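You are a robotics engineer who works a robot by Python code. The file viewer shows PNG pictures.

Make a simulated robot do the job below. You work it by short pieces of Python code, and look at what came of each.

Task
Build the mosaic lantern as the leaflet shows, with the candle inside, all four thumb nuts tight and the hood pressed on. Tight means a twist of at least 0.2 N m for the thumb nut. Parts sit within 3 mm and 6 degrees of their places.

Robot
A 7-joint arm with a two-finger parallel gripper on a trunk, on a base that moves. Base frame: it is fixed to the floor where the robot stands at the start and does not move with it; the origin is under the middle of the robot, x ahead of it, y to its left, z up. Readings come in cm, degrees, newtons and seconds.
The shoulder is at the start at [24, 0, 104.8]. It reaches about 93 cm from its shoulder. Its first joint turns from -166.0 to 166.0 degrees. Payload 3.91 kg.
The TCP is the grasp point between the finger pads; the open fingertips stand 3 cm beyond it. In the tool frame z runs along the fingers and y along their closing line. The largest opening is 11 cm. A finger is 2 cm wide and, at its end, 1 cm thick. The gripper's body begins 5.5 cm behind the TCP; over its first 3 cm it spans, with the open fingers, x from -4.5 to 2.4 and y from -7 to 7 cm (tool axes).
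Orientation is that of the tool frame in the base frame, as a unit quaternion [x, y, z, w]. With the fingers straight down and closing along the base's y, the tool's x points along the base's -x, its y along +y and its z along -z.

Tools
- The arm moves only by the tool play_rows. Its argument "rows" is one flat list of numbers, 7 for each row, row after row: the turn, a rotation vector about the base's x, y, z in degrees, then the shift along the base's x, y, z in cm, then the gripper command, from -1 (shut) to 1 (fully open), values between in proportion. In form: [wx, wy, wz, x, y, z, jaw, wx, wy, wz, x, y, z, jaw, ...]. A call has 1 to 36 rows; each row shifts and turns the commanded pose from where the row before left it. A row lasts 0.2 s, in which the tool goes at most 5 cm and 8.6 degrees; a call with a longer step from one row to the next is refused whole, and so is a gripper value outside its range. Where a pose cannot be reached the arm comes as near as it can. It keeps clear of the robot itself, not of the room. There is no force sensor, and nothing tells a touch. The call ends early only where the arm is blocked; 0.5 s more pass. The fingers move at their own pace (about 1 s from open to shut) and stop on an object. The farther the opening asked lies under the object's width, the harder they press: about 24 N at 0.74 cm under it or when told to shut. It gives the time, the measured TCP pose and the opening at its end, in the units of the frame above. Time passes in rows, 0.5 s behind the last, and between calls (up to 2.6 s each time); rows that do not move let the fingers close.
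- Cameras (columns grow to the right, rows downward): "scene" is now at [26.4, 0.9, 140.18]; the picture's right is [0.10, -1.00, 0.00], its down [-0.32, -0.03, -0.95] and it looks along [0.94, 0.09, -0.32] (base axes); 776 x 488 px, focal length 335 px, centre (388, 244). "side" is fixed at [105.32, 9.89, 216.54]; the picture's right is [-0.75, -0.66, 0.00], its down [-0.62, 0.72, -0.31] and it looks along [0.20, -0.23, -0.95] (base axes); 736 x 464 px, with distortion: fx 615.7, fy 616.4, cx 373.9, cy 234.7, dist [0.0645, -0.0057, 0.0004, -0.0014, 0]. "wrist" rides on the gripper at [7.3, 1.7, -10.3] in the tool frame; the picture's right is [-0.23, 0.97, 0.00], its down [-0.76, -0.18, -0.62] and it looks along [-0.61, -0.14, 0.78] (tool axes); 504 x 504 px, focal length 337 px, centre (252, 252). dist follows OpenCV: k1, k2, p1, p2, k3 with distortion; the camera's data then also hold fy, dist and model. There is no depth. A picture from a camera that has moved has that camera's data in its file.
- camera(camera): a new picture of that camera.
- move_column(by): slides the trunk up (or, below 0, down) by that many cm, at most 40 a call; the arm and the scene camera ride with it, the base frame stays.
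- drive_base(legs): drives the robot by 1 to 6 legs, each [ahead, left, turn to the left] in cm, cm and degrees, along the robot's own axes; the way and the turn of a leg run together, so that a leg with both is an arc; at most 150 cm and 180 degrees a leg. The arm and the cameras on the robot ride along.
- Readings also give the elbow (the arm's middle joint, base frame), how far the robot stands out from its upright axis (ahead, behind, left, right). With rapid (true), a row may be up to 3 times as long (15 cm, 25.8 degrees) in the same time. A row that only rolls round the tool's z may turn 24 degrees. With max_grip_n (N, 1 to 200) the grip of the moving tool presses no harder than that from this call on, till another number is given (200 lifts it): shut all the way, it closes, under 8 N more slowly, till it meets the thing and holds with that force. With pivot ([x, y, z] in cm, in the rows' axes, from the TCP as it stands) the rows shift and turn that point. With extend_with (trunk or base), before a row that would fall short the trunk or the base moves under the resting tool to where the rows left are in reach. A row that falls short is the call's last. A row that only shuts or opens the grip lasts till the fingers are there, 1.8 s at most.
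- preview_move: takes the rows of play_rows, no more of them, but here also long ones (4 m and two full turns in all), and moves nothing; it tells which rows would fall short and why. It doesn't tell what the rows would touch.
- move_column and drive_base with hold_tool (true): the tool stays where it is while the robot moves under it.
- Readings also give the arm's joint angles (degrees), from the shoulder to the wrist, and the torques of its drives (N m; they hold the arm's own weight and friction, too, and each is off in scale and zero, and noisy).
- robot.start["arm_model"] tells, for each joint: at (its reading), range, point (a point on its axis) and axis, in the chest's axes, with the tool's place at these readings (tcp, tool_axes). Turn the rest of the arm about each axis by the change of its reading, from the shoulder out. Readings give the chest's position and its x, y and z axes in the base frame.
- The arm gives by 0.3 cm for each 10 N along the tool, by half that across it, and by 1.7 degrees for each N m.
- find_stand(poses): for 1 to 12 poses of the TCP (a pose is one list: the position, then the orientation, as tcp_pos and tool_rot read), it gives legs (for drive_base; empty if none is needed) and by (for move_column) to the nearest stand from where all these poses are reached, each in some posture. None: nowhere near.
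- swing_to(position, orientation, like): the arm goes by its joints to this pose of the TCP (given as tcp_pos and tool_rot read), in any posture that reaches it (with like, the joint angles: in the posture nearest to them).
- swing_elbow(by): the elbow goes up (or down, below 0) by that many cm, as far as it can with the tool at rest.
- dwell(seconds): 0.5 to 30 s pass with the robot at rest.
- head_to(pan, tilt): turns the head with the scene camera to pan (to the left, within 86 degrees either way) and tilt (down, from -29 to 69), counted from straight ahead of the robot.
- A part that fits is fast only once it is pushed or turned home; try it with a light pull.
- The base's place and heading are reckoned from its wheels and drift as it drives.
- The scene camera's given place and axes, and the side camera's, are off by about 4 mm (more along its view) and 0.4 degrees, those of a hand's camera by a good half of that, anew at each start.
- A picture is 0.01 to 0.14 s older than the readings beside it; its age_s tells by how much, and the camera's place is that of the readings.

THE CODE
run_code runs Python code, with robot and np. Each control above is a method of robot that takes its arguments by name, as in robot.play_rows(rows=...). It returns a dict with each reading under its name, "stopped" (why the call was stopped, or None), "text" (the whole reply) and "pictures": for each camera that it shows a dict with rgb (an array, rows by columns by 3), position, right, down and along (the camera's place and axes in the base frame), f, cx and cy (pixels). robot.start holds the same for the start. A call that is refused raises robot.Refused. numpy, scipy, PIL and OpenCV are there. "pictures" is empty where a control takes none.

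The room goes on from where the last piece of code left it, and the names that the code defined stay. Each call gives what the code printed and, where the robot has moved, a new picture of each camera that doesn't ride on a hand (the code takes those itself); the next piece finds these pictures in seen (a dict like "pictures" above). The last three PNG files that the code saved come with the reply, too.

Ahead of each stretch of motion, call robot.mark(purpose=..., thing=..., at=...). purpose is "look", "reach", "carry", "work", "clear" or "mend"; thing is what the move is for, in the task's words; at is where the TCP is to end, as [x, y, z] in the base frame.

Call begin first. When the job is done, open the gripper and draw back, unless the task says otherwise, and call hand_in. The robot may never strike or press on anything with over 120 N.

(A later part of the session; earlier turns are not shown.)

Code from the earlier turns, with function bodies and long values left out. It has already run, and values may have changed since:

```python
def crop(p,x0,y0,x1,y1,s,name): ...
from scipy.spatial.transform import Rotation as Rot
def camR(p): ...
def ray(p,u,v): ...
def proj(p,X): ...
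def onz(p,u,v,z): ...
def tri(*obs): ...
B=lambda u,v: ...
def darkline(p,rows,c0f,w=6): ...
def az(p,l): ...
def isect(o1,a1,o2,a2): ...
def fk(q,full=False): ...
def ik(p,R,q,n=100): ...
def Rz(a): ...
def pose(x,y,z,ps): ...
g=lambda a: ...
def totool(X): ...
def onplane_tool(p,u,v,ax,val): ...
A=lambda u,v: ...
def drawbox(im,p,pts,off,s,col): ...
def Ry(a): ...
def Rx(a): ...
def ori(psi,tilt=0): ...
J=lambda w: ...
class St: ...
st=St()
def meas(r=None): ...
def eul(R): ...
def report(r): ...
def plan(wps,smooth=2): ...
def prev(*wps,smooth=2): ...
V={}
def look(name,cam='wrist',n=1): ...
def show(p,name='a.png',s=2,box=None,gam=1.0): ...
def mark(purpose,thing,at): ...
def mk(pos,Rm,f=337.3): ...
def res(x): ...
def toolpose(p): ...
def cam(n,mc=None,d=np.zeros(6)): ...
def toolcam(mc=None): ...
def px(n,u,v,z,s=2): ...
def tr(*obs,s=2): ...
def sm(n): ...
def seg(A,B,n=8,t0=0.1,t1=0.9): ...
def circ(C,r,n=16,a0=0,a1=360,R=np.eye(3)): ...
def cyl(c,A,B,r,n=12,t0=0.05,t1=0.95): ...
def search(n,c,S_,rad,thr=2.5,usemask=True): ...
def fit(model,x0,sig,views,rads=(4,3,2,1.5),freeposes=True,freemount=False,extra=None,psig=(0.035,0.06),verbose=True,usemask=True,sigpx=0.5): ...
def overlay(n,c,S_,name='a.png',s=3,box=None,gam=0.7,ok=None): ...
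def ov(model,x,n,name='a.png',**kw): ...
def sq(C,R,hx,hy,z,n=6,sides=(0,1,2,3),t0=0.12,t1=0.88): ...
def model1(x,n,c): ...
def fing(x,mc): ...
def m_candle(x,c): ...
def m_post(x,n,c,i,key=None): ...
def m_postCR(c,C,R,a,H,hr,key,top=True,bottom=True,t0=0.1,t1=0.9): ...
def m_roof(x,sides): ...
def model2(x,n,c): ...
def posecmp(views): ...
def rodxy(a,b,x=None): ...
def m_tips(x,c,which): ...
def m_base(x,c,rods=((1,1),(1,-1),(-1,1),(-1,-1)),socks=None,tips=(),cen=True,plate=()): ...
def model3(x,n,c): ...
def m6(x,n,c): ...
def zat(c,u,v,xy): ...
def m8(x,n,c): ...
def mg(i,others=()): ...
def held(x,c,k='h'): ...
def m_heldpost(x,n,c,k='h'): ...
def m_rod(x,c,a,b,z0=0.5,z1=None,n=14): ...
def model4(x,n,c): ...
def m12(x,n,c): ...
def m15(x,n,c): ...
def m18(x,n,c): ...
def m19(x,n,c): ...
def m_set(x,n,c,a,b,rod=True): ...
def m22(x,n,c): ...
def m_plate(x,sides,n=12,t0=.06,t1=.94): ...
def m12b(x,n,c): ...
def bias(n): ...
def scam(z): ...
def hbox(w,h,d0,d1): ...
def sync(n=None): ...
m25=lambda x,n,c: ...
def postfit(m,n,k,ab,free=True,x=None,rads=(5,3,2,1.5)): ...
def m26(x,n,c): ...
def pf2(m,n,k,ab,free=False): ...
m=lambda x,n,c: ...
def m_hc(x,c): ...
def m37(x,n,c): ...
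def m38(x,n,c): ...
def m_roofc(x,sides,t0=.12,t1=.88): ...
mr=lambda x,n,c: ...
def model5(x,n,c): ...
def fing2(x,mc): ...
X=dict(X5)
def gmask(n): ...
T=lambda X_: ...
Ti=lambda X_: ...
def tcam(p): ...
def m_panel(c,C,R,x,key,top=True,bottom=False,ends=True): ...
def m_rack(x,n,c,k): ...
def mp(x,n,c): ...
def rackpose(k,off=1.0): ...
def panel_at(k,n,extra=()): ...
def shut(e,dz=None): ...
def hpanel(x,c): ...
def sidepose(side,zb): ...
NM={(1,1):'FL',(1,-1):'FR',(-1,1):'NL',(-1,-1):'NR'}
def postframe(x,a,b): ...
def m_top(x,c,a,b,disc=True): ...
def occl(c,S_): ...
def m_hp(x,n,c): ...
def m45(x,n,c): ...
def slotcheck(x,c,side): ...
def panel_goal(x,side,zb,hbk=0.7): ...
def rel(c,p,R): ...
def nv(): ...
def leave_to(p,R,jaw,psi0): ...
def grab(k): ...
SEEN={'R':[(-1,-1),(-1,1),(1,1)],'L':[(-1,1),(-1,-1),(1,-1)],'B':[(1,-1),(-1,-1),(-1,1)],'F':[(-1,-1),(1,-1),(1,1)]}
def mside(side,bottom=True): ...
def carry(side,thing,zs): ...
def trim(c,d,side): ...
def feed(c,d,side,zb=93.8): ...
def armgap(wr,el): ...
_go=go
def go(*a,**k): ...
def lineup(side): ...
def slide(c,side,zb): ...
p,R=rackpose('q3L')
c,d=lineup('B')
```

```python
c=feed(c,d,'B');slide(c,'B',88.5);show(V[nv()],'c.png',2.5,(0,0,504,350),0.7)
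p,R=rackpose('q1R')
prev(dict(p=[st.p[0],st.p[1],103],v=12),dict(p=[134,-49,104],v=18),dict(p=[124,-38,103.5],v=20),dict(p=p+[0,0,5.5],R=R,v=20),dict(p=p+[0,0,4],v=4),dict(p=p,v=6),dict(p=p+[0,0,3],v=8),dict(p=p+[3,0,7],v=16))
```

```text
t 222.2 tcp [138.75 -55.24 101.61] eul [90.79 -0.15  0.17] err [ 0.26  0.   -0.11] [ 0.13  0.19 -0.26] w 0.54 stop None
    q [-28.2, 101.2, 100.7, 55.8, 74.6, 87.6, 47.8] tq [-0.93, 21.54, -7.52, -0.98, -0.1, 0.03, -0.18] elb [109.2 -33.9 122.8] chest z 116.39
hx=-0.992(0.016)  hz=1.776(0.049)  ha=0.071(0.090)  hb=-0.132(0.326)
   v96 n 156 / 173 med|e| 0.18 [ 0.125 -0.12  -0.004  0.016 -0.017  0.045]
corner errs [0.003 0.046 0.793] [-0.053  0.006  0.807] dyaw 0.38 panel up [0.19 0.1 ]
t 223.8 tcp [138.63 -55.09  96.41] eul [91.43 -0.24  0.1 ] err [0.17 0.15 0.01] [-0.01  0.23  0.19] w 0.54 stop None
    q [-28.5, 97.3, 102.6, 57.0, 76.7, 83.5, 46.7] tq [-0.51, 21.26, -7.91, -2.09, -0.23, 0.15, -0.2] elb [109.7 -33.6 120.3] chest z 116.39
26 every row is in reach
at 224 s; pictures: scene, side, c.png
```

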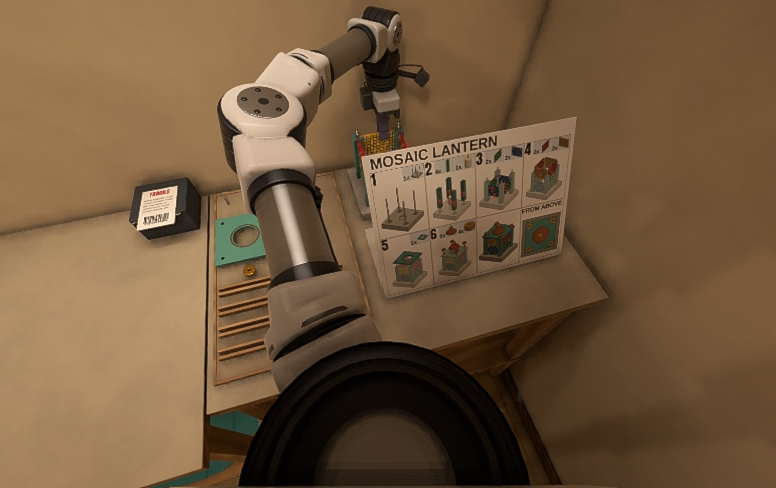

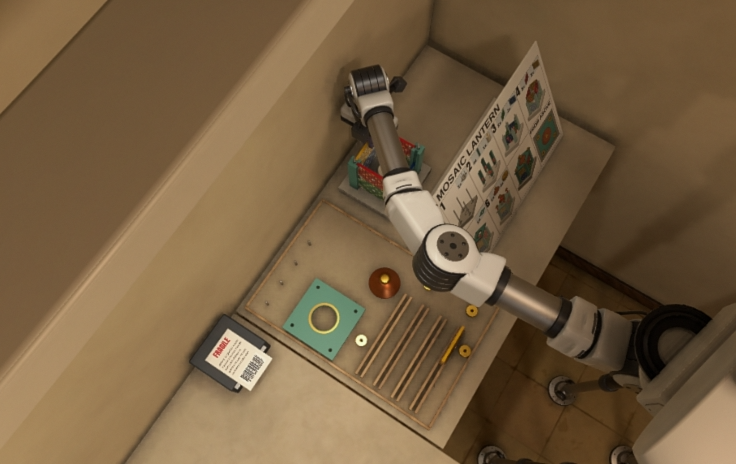

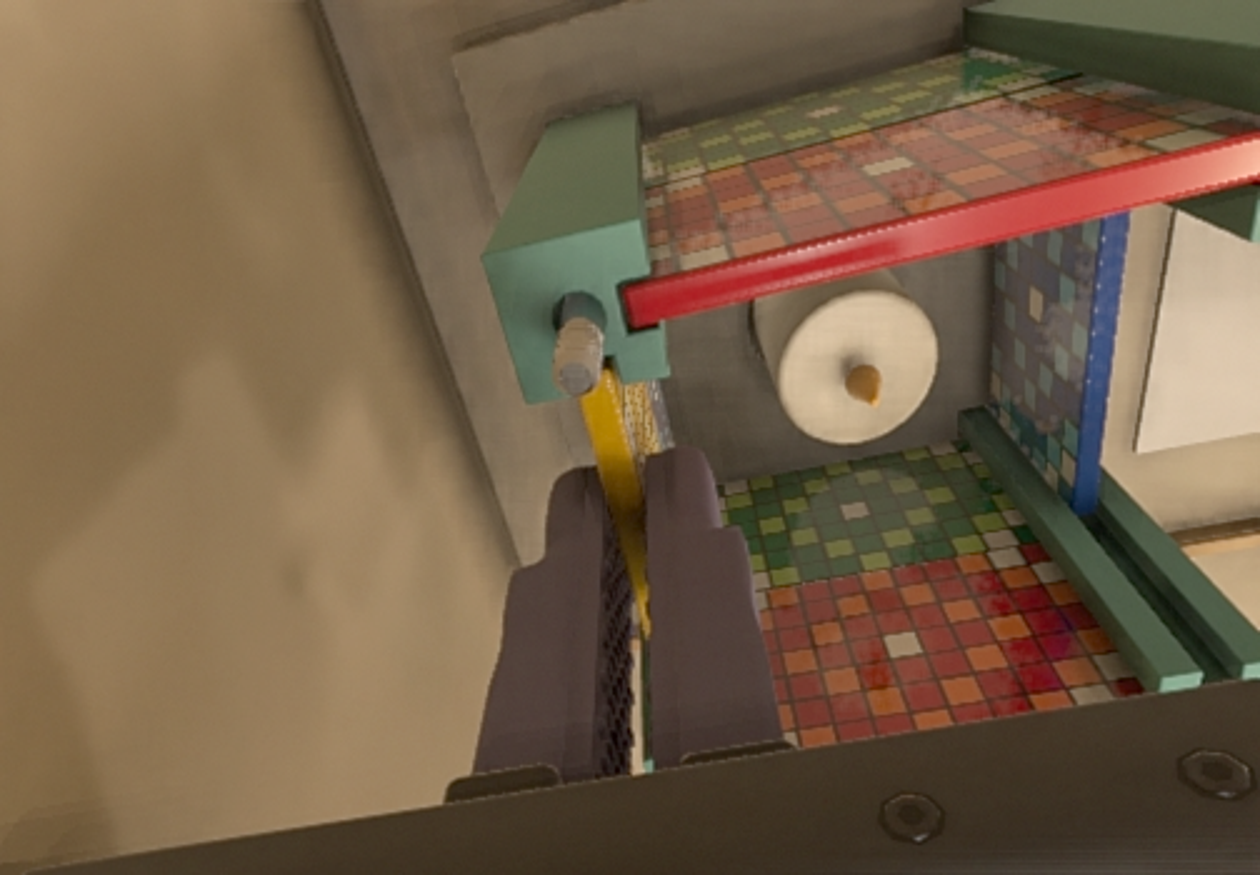

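```python
p,R=rackpose('q1R');mark('reach','yellow panel',p)
leave_to(p+[0,0,4],R,J(2.6),91)
grab('q1R')
def carry(side,thing,zs):
    sync();p,R=panel_goal(X,side,97.9);ps=eul(R)[0];mark('carry',thing,panel_goal(X,side,zs)[0])
    s=st.p.copy();mid=np.array([min(127,p[0]-1),-35,106.3])
    pre=np.array([min(p[0],136.5),max(p[1]+5,-49) if side!='L' else -44,106.3])
    go(dict(p=s+[0,0,3],v=8),dict(p=s+[4,0,8],v=16),dict(p=mid,R=ori(90+(ps-90)*0.7),v=20,w=42),dict(p=pre,R=R,v=18),dict(p=p+[-0.3 if side=='B' else 0,0.5,0.3],v=11),dict(p=p+[0,0,0.1],v=2),dict(p=p-[0,0,0.3],v=1))
carry('F','yellow panel',88.5)
c,d=lineup('F')
```

```text
t 228.9 tcp [100.13 -30.2   91.98] eul [90.3  -0.09 -0.08] err [-0.12 -0.26 -0.09] [-0.09 -0.08  0.  ] w 2.63 stop None
    q [-102.7, 107.0, 104.5, 146.2, 92.2, 67.7, 32.8] tq [-0.44, 10.42, -6.03, 0.62, -0.14, 0.08, -0.22] elb [ 78.6  -4.  126.2] chest z 116.51
q1Rx=100.168(0.012)  q1Ry=-28.728(0.018)  q1Ra=0.573(0.127)  q1Rl=0.239(0.299)
   v98 n 43 / 44 med|e| 0.33 [ 0.    -0.     0.001  0.     0.    -0.   ]
panel in tool [-1.071 -0.196  5.46 ]
t 230.6 tcp [100.29 -30.1   88.31] eul [90.3 -0.   0. ] err [-0.18 -0.21  0.05] [-0.15  0.01 -0.04] w 2.42 stop None
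    q [-100.0, 103.7, 111.8, 144.5, 99.7, 66.2, 30.7] tq [-0.48, 10.76, -5.92, 1.02, -0.06, 0.01, -0.16] elb [ 80.5  -3.7 123.6] chest z 116.51
q1Rx=100.232(0.012)  q1Ry=-28.945(0.018)  q1Ra=0.364(0.125)  q1Rl=-0.025(0.261)
   v99 n 40 / 44 med|e| 0.30 [-0.  0. -0.  0.  0. -0.]
panel in tool [-1.053  0.02   1.83 ]
t 232.1 tcp [100.38 -30.12  88.14] eul [90.3 -0.   0. ] err [-0.1  -0.24  0.06] [-0.15  0.01 -0.04] w 0.53 stop None
    q [-99.9, 103.6, 112.0, 144.4, 100.0, 66.1, 30.6] tq [-0.35, 11.53, -6.3, 1.45, -0.18, 0.1, -0.17] elb [ 80.6  -3.9 123.8] chest z 116.51
hx=-1.037(0.028)  hy=0.021(0.011)  hz=1.641(0.073)
   v100 n 31 / 37 med|e| 0.42 
t 236.8 tcp [128.34 -55.12 105.14] eul [91.68  0.15 -0.17] err [-0.15  0.07 -0.1 ] [ 0.01 -0.17  0.02] w 0.53 stop None
    q [-41.6, 107.6, 95.3, 86.0, 72.3, 86.2, 30.1] tq [-1.19, 17.58, -8.89, -1.49, -0.11, 0.0, -0.21] elb [106.1 -26.6 126.9] chest z 116.34
bx=133.427(0.039)  by=-54.122(0.038)  byaw=1.273(0.079)  hx=-0.982(0.017)  hy=0.015(0.010)  hz=1.645(0.045)  ha=-0.070(0.096)  hb=-0.321(0.160)  hc=-0.077(0.125)  FLx=0.034(0.017)  FLy=-0.045(0.017)  FLa=0.809(0.542)  FRx=0.039(0.013)  FRy=-0.017(0.011)  FRa=-0.776(0.410)  NRx=0.008(0.012)  NRy=-0.046(0.012)  NRa=0.311(0.403)
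   v101 n 168 / 176 med|e| 0.18 [ 0.002  0.014 -0.044 -0.005  0.011  0.002]
corner errs [ 0.116 -0.323 -2.779] [ 0.153 -0.256 -2.851] dyaw -0.26 panel up [-0.06 -0.48]
t 238.3 tcp [128.62 -55.44 102.91] eul [91.68  0.15 -0.17] err [-0.01  0.02  0.02] [ 0.27 -0.26  0.26] w 0.53 stop None
    q [-40.9, 105.9, 96.9, 85.9, 73.8, 84.6, 29.9] tq [-0.46, 17.11, -8.68, -1.41, -0.11, -0.01, -0.19] elb [106.8 -26.5 125.9] chest z 116.34
hx=-0.976(0.008)  ha=-0.110(0.062)  hb=-0.300(0.091)
   v102 n 168 / 176 med|e| 0.20 [ 0.032  0.029 -0.064 -0.002 -0.007 -0.001]
corner errs [-0.169 -0.022 -0.569] [-0.134  0.045 -0.635] dyaw -0.25 panel up [-0.02 -0.45]
at 238 s; pictures: scene, side, a.png, b.png
```

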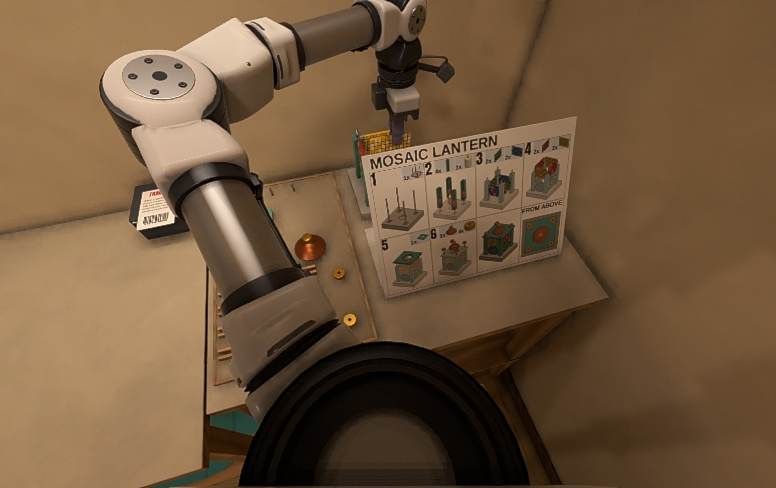

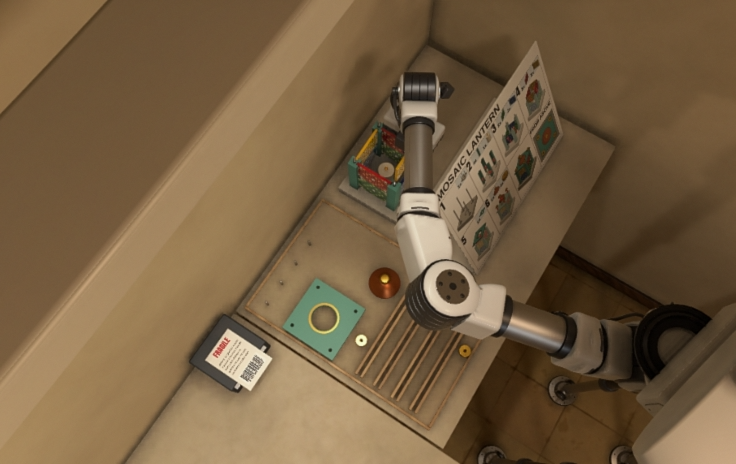

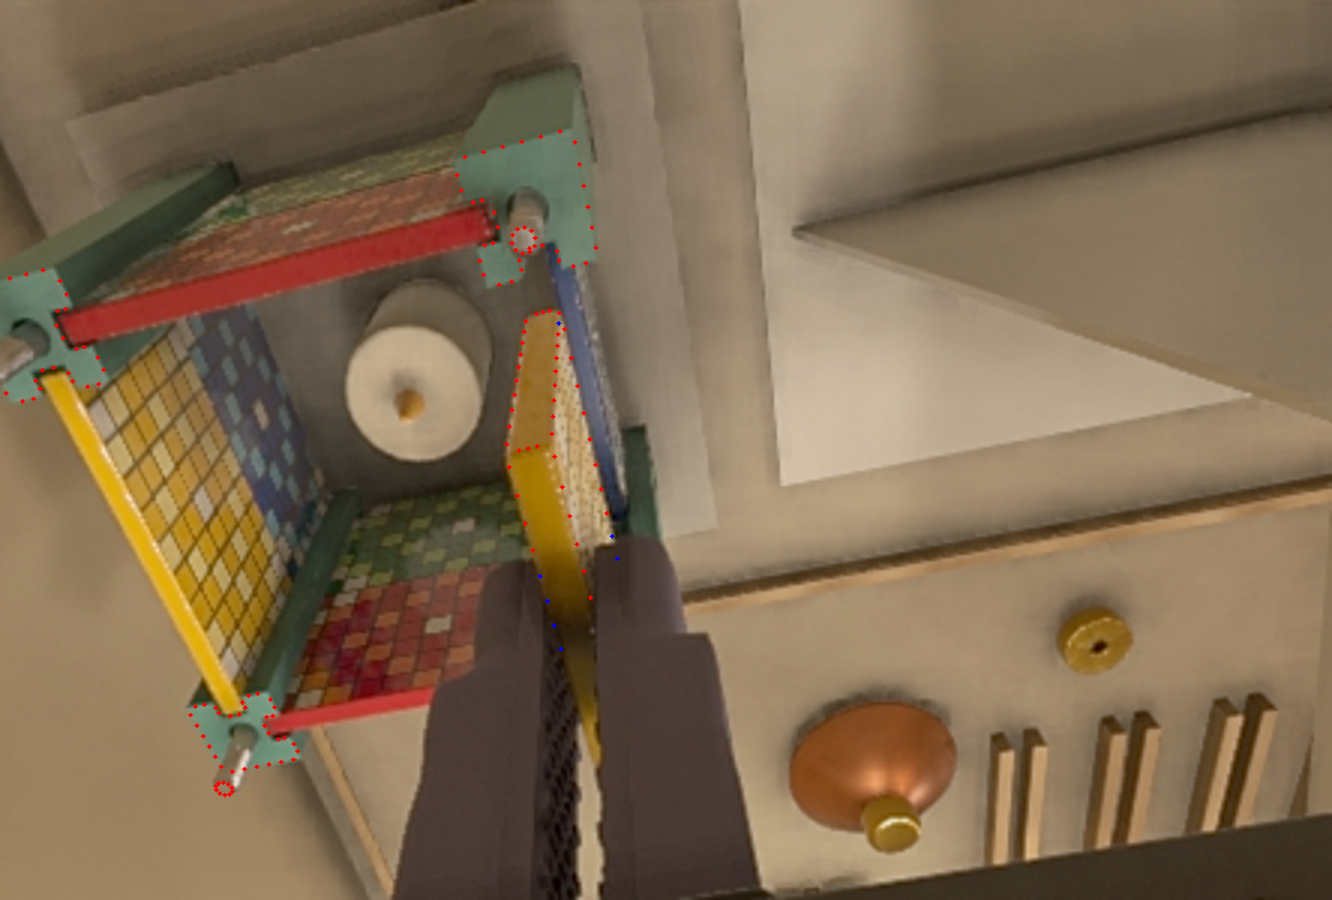

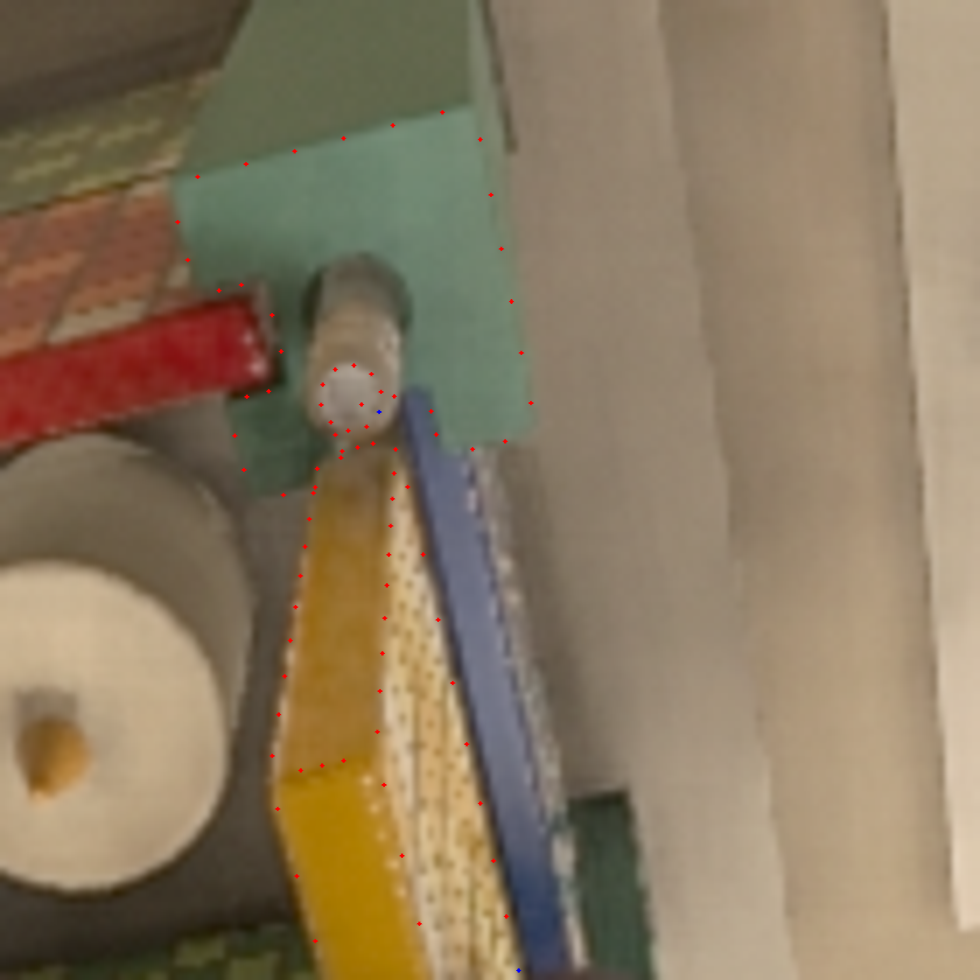

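```python
c,d=trim(c,d,'F');c=feed(c,d,'F');slide(c,'F',88.5);show(V[nv()],'c.png',2.5,(0,0,504,350),0.7)
print('nutD',tr(('v42',503/1.25,306/1.25),('v43',471/1.25,430/1.25),('v1',539,97)))
print('nutA',tr(('v1',108,63),('v0',20,419),('v52',128/1.25,66/1.25),('v19',1040/1.25,547/1.25)) if False else tr(('v1',108,63),('v0',20,419),('v52',128/1.25,66/1.25)))
print('nutC',tr(('v0',52,201),('v52',1009/1.25,360/1.25)))
show(V['v43'],'a.png',5,(0,40,240,320),0.7);show(V['v77'],'b.png',2.5,(0,0,504,350),0.7)
```

```text
t 239.0 tcp [128.52 -55.42 102.58] eul [91.68  0.15 -0.17] err [ 0.    0.02 -0.  ] [ 0.27 -0.26  0.26] w 0.53 stop None
    q [-41.1, 105.8, 97.0, 86.6, 74.0, 84.2, 29.5] tq [-0.8, 17.13, -8.71, -1.29, -0.08, 0.04, -0.21] elb [107.1 -26.6 125.9] chest z 116.34

   v103 n 163 / 176 med|e| 0.18 [-0.024 -0.104  0.051 -0.003 -0.004  0.004]
corner errs [ 0.047 -0.07  -0.246] [ 0.084 -0.003 -0.318] dyaw -0.26 panel up [-0.01 -0.49]
t 240.1 tcp [128.61 -55.4  101.42] eul [91.68  0.15 -0.17] err [ 0.05  0.07 -0.09] [ 0.27 -0.26  0.26] w 0.53 stop None
    q [-41.0, 105.0, 97.7, 86.7, 74.7, 83.4, 29.4] tq [-1.15, 17.69, -9.4, -1.25, -0.04, -0.03, -0.22] elb [107.  -26.5 125.2] chest z 116.34
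hx=-0.970(0.015)  hz=1.622(0.049)  ha=-0.121(0.086)  hb=-0.095(0.292)
   v104 n 163 / 173 med|e| 0.21 [ 0.06  -0.069  0.08   0.    -0.025  0.029]
corner errs [ 0.005 -0.034  0.815] [0.036 0.032 0.767] dyaw -0.22 panel up [-0.02 -0.32]
t 241.8 tcp [128.5  -55.51  96.15] eul [91.2  -0.32  0.03] err [-0.08 -0.05 -0.08] [-0.04 -0.11 -0.13] w 0.53 stop None
    q [-40.6, 100.9, 101.2, 87.4, 78.3, 79.3, 29.0] tq [-0.91, 17.79, -8.33, -1.13, -0.2, 0.18, -0.16] elb [107.7 -26.4 122.5] chest z 116.35
nutD (array([117.178, -19.405,  81.686]), [0.02, 0.09, 0.07])
nutA (array([111.333, -38.108,  81.775]), [0.06, 0.09, 0.05])
nutC (array([ 97.124, -29.863,  81.793]), [0.05, 0.05])
at 242 s; pictures: scene, side, c.png, a.png, b.png
```

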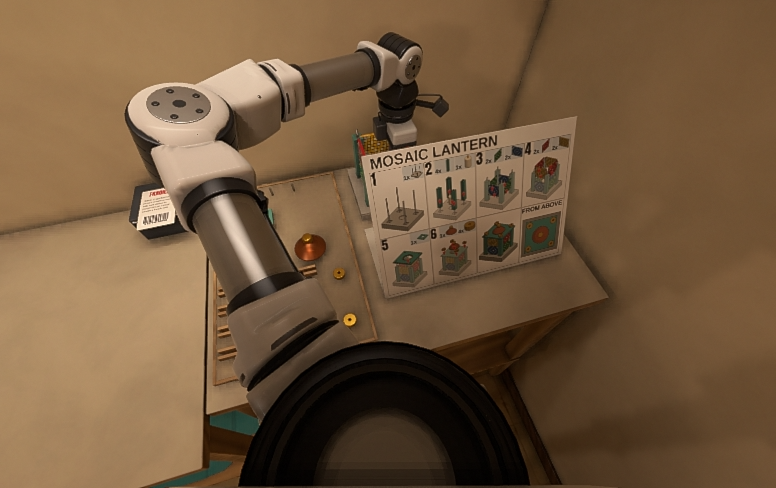

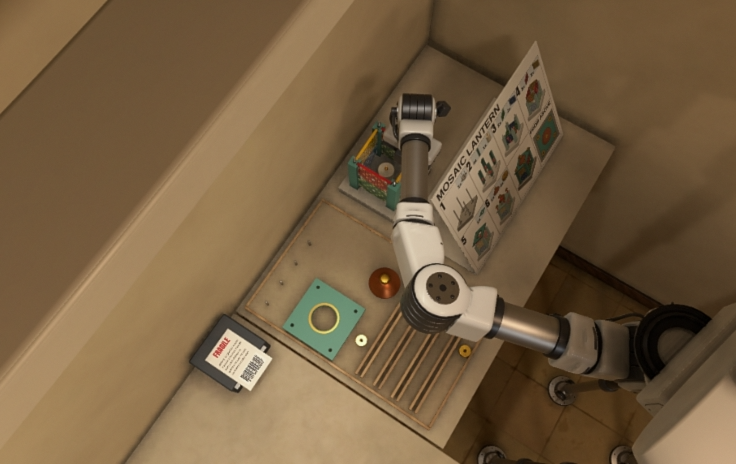

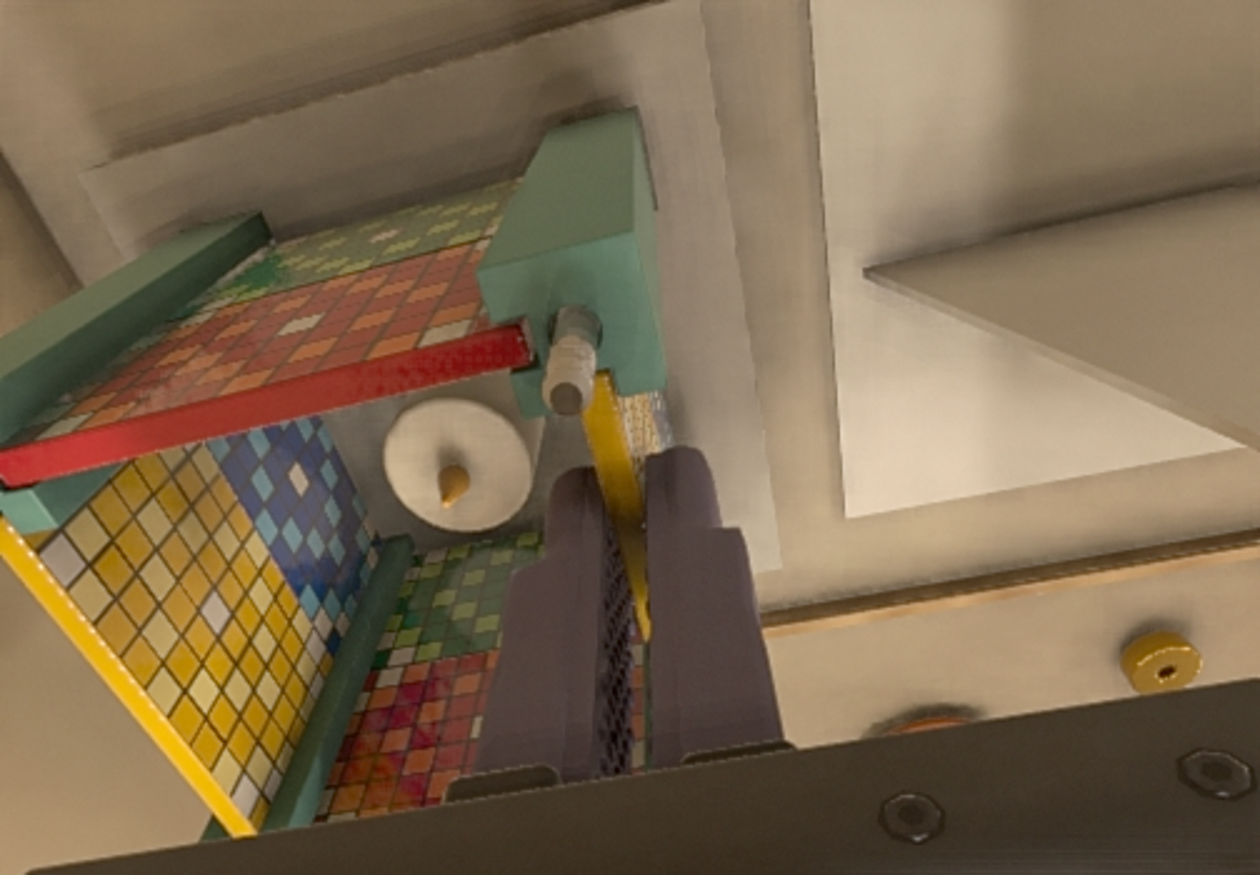

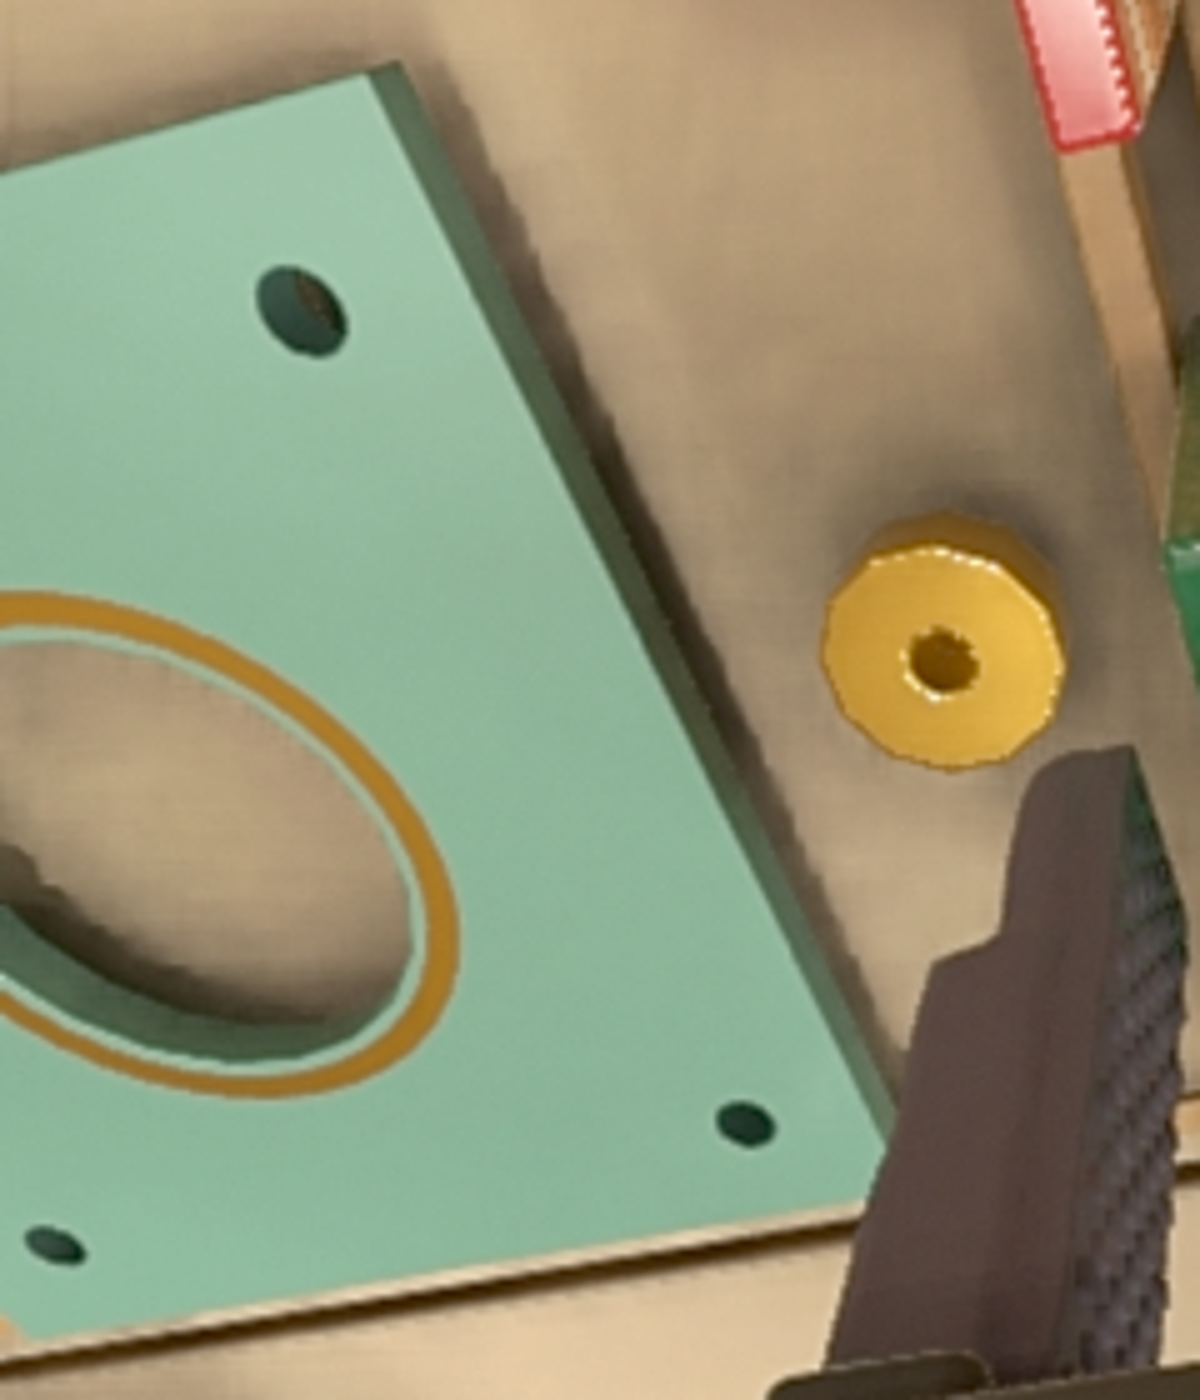

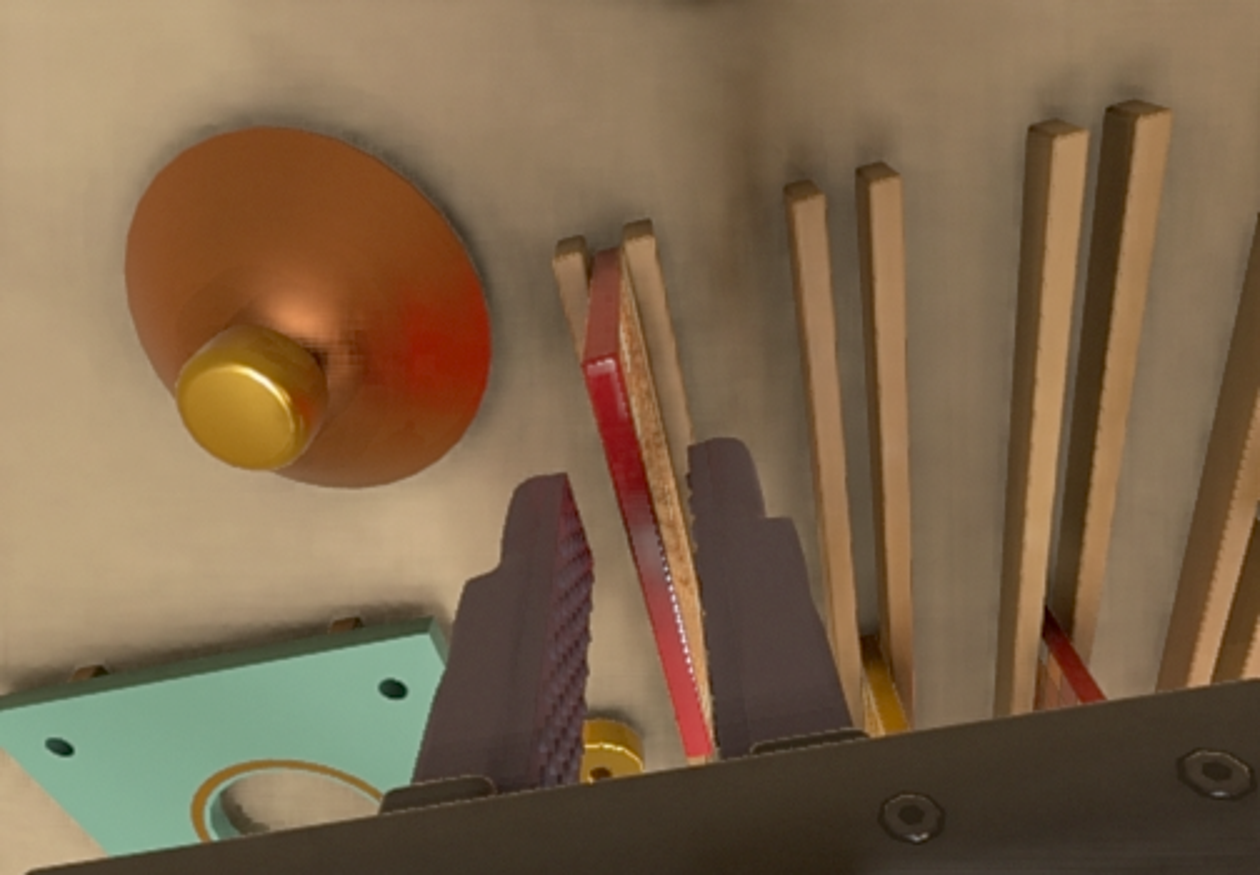

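```python
import inspect
print(X)
print(st.p, eul(st.R), st.jaw)
```

```text
{'pz': np.float64(93.00619222009423), 'ph': np.float64(12.50341101558077), 'a': np.float64(1.0817628655587535), 'hr': np.float64(0.3551324035252173), 'ra': np.float64(0.6703089401711583), 'rx': np.float64(126.63018677943623), 'ry': np.float64(-18.92733858768061), 'rz': np.float64(82.01239946583554), 'rs': np.float64(6.578803602269369), 'rhr': np.float64(0.35386489470503424), 'pitch': np.float64(4.998860694683907), 'bx': np.float64(133.4267915992949), 'by': np.float64(-54.12189081664906), 'bz': np.float64(82.51248650929519), 'byaw': np.float64(1.2732067281727228), 'hs': np.float64(1.1817351733706523), 'rh': 14.28, 'rr': np.float64(0.2883638660808883), 'cr': np.float64(2.0414084975177937), 'px1': np.float64(139.06422315958224), 'py1': np.float64(-14.801577407269692), 'pa1': np.float64(0.7035985843620087), 'px2': np.float64(139.12318581809103), 'py2': np.float64(-20.29002531458095), 'pa2': np.float64(0.6783044978350113), 'px3': np.float64(139.18918329575095), 'py3': np.float64(-25.78226427711949), 'pa3': np.float64(0.3745906666414447), 'px4': np.float64(139.25499424397879), 'py4': np.float64(-31.27040926830898), 'pa4': np.float64(0.2537150636138956), 'fw': np.float64(0.9044039743297425), 'fz': np.float64(2.942524353448463), 'cx': np.float64(138.32201455880337), 'cy': np.float64(-37.77027863702361), 'cz': np.float64(85.33947853920597), 'crr': np.float64(1.877618869493631), 'hx': np.float64(-0.9761285769371767), 'hy': np.float64(0.0150339645112155), 'hz': np.float64(1.644552529810679), 'ha': np.float64(-0.10995990155894951), 'hb': np.float64(-0.3004378481500505), 'hc': np.float64(-0.07655041720377546), 'ix': np.float64(0.33889967613207067), 'iy': np.float64(0.007617845002155913), 'iz': np.float64(-0.72326202714979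), 'ia': np.float64(0.07094278405753784), 'ib': np.float64(0.016814162673098945), 'ic': np.float64(0.13324940598335086), 'rt': np.float64(14.216253062960572), 'rtr': np.float64(0.19738073155933325), 'bs': np.float64(7.995408198433342), 'fx': np.float64(0.32331163850671596), 'fy': np.float64(0.033279560346043194), 'ptop': np.float64(94.59631846831678), 'pw': 4.28, 'pt': np.float64(0.28448805074589184), 'pH': np.float64(6.004844964391847), 'qz': np.float64(86.42367796332069), 'q1Lx': np.float64(100.0110838675001), 'q1Ly': np.float64(-17.54604890291034), 'q1La': np.float64(0.5514560172397928), 'q1Ll': np.float64(0.23462744954211054), 'q1Rx': np.float64(100.16842790037308), 'q1Ry': np.float64(-28.727918794111822), 'q1Ra': np.float64(0.1577670137290499), 'q1Rl': np.float64(0.43303028801247184), 'q2Lx': np.float64(104.61996287522464), 'q2Ly': np.float64(-17.613029871986516), 'q2La': np.float64(0.48356376863095646), 'q2Ll': np.float64(0.07619543208084162), 'q2Rx': np.float64(104.70636093652115), 'q2Ry': np.float64(-28.89547175142731), 'q2Ra': np.float64(0.22949523328026492), 'q2Rl': np.float64(0.4775770122616654), 'q3Lx': np.float64(109.15026071079075), 'q3Ly': np.float64(-17.635037926330764), 'q3La': np.float64(0.7906883829568974), 'q3Ll': np.float64(-1.5369729443734819), 'q3Rx': np.float64(109.24091019253862), 'q3Ry': np.float64(-28.768938137487357), 'q3Ra': np.float64(0.28075605643803186), 'q3Rl': np.float64(0.5448121219114608), 'q4Lx': np.float64(113.58561359483731), 'q4Ly': np.float64(-17.562695449992635), 'q4La': np.float64(1.2161251981091636), 'q4Ll': np.float64(-0.044867593060497875), 'q4Rx': np.float64(113.6172944437814), 'q4Ry': np.float64(-28.719636476619502), 'q4Ra': np.float64(1.729000903984029), 'q4Rl': np.float64(0.4221343390890729), 'FLx': np.float64(0.034074356468024126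), 'FLy': np.float64(-0.04491165135636198), 'FLa': np.float64(0.8088473989427203), 'FRx': np.float64(0.03922987287290158), 'FRy': np.float64(-0.017096144901635153), 'FRa': np.float64(-0.7761313825477071), 'NLx': np.float64(-0.03018876704843713), 'NLy': np.float64(0.02189739291956645), 'NLa': np.float64(0.013467718264265), 'NRx': np.float64(0.007718344931512835), 'NRy': np.float64(-0.0457178166746144), 'NRa': np.float64(0.3112148870159887), 'sw': np.float64(0.36088709203826547), 'sd': np.float64(0.48287672878868404)}
[128.579 -55.462  96.228] [91.329 -0.276  0.13 ] -1
at 242 s; pictures: none, as the robot has not moved
```

```python
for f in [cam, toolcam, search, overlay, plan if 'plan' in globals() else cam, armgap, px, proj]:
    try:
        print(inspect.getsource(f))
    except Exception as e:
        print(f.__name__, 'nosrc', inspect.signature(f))
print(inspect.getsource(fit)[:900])
look('sc242','scene'); look('sd242','side')
show(V['sc242'],'a.png',2); show(V['sd242'],'b.png',2)
```

```text
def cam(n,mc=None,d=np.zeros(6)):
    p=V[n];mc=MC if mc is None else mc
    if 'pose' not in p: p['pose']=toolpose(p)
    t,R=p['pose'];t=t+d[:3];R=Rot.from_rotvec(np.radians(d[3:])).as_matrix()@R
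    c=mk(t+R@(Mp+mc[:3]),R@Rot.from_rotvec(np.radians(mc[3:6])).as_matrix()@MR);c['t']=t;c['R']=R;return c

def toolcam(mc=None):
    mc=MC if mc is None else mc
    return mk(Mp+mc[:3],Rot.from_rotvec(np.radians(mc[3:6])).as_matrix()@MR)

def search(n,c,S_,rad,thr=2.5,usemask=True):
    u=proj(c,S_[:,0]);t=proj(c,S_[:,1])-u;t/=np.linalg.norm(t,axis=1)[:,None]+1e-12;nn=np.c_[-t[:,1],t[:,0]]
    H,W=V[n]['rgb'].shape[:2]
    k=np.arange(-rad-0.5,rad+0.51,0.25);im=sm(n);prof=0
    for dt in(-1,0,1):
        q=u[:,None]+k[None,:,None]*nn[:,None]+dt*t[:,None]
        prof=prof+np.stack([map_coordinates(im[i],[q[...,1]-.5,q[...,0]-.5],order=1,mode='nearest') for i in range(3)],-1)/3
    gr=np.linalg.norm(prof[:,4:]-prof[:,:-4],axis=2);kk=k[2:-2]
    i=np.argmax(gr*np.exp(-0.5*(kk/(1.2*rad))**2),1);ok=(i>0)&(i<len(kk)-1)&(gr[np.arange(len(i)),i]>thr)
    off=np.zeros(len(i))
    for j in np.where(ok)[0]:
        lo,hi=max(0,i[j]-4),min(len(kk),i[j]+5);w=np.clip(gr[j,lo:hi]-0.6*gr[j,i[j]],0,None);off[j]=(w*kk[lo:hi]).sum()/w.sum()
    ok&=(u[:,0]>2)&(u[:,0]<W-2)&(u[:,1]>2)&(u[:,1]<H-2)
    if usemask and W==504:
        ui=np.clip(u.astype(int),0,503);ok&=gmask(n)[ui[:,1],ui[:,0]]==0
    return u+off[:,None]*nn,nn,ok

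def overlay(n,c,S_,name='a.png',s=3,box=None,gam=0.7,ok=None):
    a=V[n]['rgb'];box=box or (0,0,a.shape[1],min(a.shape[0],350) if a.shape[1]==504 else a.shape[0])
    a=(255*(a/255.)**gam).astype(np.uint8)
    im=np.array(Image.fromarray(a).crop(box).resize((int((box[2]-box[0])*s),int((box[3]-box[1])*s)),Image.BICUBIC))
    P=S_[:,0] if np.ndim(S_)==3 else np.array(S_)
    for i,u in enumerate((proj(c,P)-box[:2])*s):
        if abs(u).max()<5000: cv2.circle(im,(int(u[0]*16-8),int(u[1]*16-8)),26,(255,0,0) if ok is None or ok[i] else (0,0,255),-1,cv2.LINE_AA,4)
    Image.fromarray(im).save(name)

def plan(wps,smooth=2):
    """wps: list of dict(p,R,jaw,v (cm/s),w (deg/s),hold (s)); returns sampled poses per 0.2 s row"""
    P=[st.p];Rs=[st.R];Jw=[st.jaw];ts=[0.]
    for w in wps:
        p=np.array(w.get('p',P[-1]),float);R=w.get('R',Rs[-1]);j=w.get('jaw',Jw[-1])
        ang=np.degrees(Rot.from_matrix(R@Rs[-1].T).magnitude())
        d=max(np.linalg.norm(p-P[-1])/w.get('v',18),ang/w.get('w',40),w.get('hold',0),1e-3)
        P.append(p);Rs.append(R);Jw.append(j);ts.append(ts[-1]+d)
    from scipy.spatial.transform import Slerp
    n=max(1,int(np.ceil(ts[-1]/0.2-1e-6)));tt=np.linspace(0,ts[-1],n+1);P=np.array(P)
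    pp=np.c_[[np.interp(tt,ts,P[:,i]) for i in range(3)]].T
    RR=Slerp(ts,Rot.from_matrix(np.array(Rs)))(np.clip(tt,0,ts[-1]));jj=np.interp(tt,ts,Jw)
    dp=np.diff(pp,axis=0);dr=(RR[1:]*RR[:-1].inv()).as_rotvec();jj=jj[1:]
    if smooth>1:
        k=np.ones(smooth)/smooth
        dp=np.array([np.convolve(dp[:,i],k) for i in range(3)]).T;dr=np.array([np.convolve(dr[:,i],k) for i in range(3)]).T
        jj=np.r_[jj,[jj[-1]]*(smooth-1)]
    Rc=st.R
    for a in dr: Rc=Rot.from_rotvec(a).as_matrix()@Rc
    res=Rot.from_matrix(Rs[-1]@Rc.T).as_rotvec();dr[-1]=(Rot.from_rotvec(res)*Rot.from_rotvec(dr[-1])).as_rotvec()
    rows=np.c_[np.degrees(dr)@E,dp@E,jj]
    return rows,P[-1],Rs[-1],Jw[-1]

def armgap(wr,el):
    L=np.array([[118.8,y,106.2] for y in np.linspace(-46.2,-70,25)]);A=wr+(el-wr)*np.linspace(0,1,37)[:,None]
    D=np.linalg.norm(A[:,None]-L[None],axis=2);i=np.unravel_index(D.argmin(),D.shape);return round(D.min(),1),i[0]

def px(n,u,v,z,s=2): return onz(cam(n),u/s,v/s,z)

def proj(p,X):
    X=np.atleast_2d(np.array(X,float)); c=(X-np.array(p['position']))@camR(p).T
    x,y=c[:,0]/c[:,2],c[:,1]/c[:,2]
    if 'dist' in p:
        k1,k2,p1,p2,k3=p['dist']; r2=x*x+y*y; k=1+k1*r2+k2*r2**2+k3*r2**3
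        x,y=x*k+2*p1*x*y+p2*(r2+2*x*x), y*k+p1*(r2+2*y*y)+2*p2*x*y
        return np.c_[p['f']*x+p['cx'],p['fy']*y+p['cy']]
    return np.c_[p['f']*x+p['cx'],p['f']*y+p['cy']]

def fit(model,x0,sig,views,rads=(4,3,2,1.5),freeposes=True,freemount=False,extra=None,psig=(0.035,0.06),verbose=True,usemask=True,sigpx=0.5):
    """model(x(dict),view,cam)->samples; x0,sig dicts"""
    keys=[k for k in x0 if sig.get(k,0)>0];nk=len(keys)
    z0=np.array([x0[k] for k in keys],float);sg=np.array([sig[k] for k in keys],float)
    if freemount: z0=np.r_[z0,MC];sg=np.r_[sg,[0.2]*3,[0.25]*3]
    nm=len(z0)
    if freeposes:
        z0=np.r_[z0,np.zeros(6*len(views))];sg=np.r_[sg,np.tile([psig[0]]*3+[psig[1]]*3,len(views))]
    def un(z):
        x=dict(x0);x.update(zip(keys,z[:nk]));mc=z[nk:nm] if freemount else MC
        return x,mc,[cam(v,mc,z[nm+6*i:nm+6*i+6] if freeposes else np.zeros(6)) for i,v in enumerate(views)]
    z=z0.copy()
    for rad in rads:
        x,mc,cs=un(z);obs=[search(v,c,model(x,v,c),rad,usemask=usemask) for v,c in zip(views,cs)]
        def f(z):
at 242 s; pictures: a.png, b.png
```

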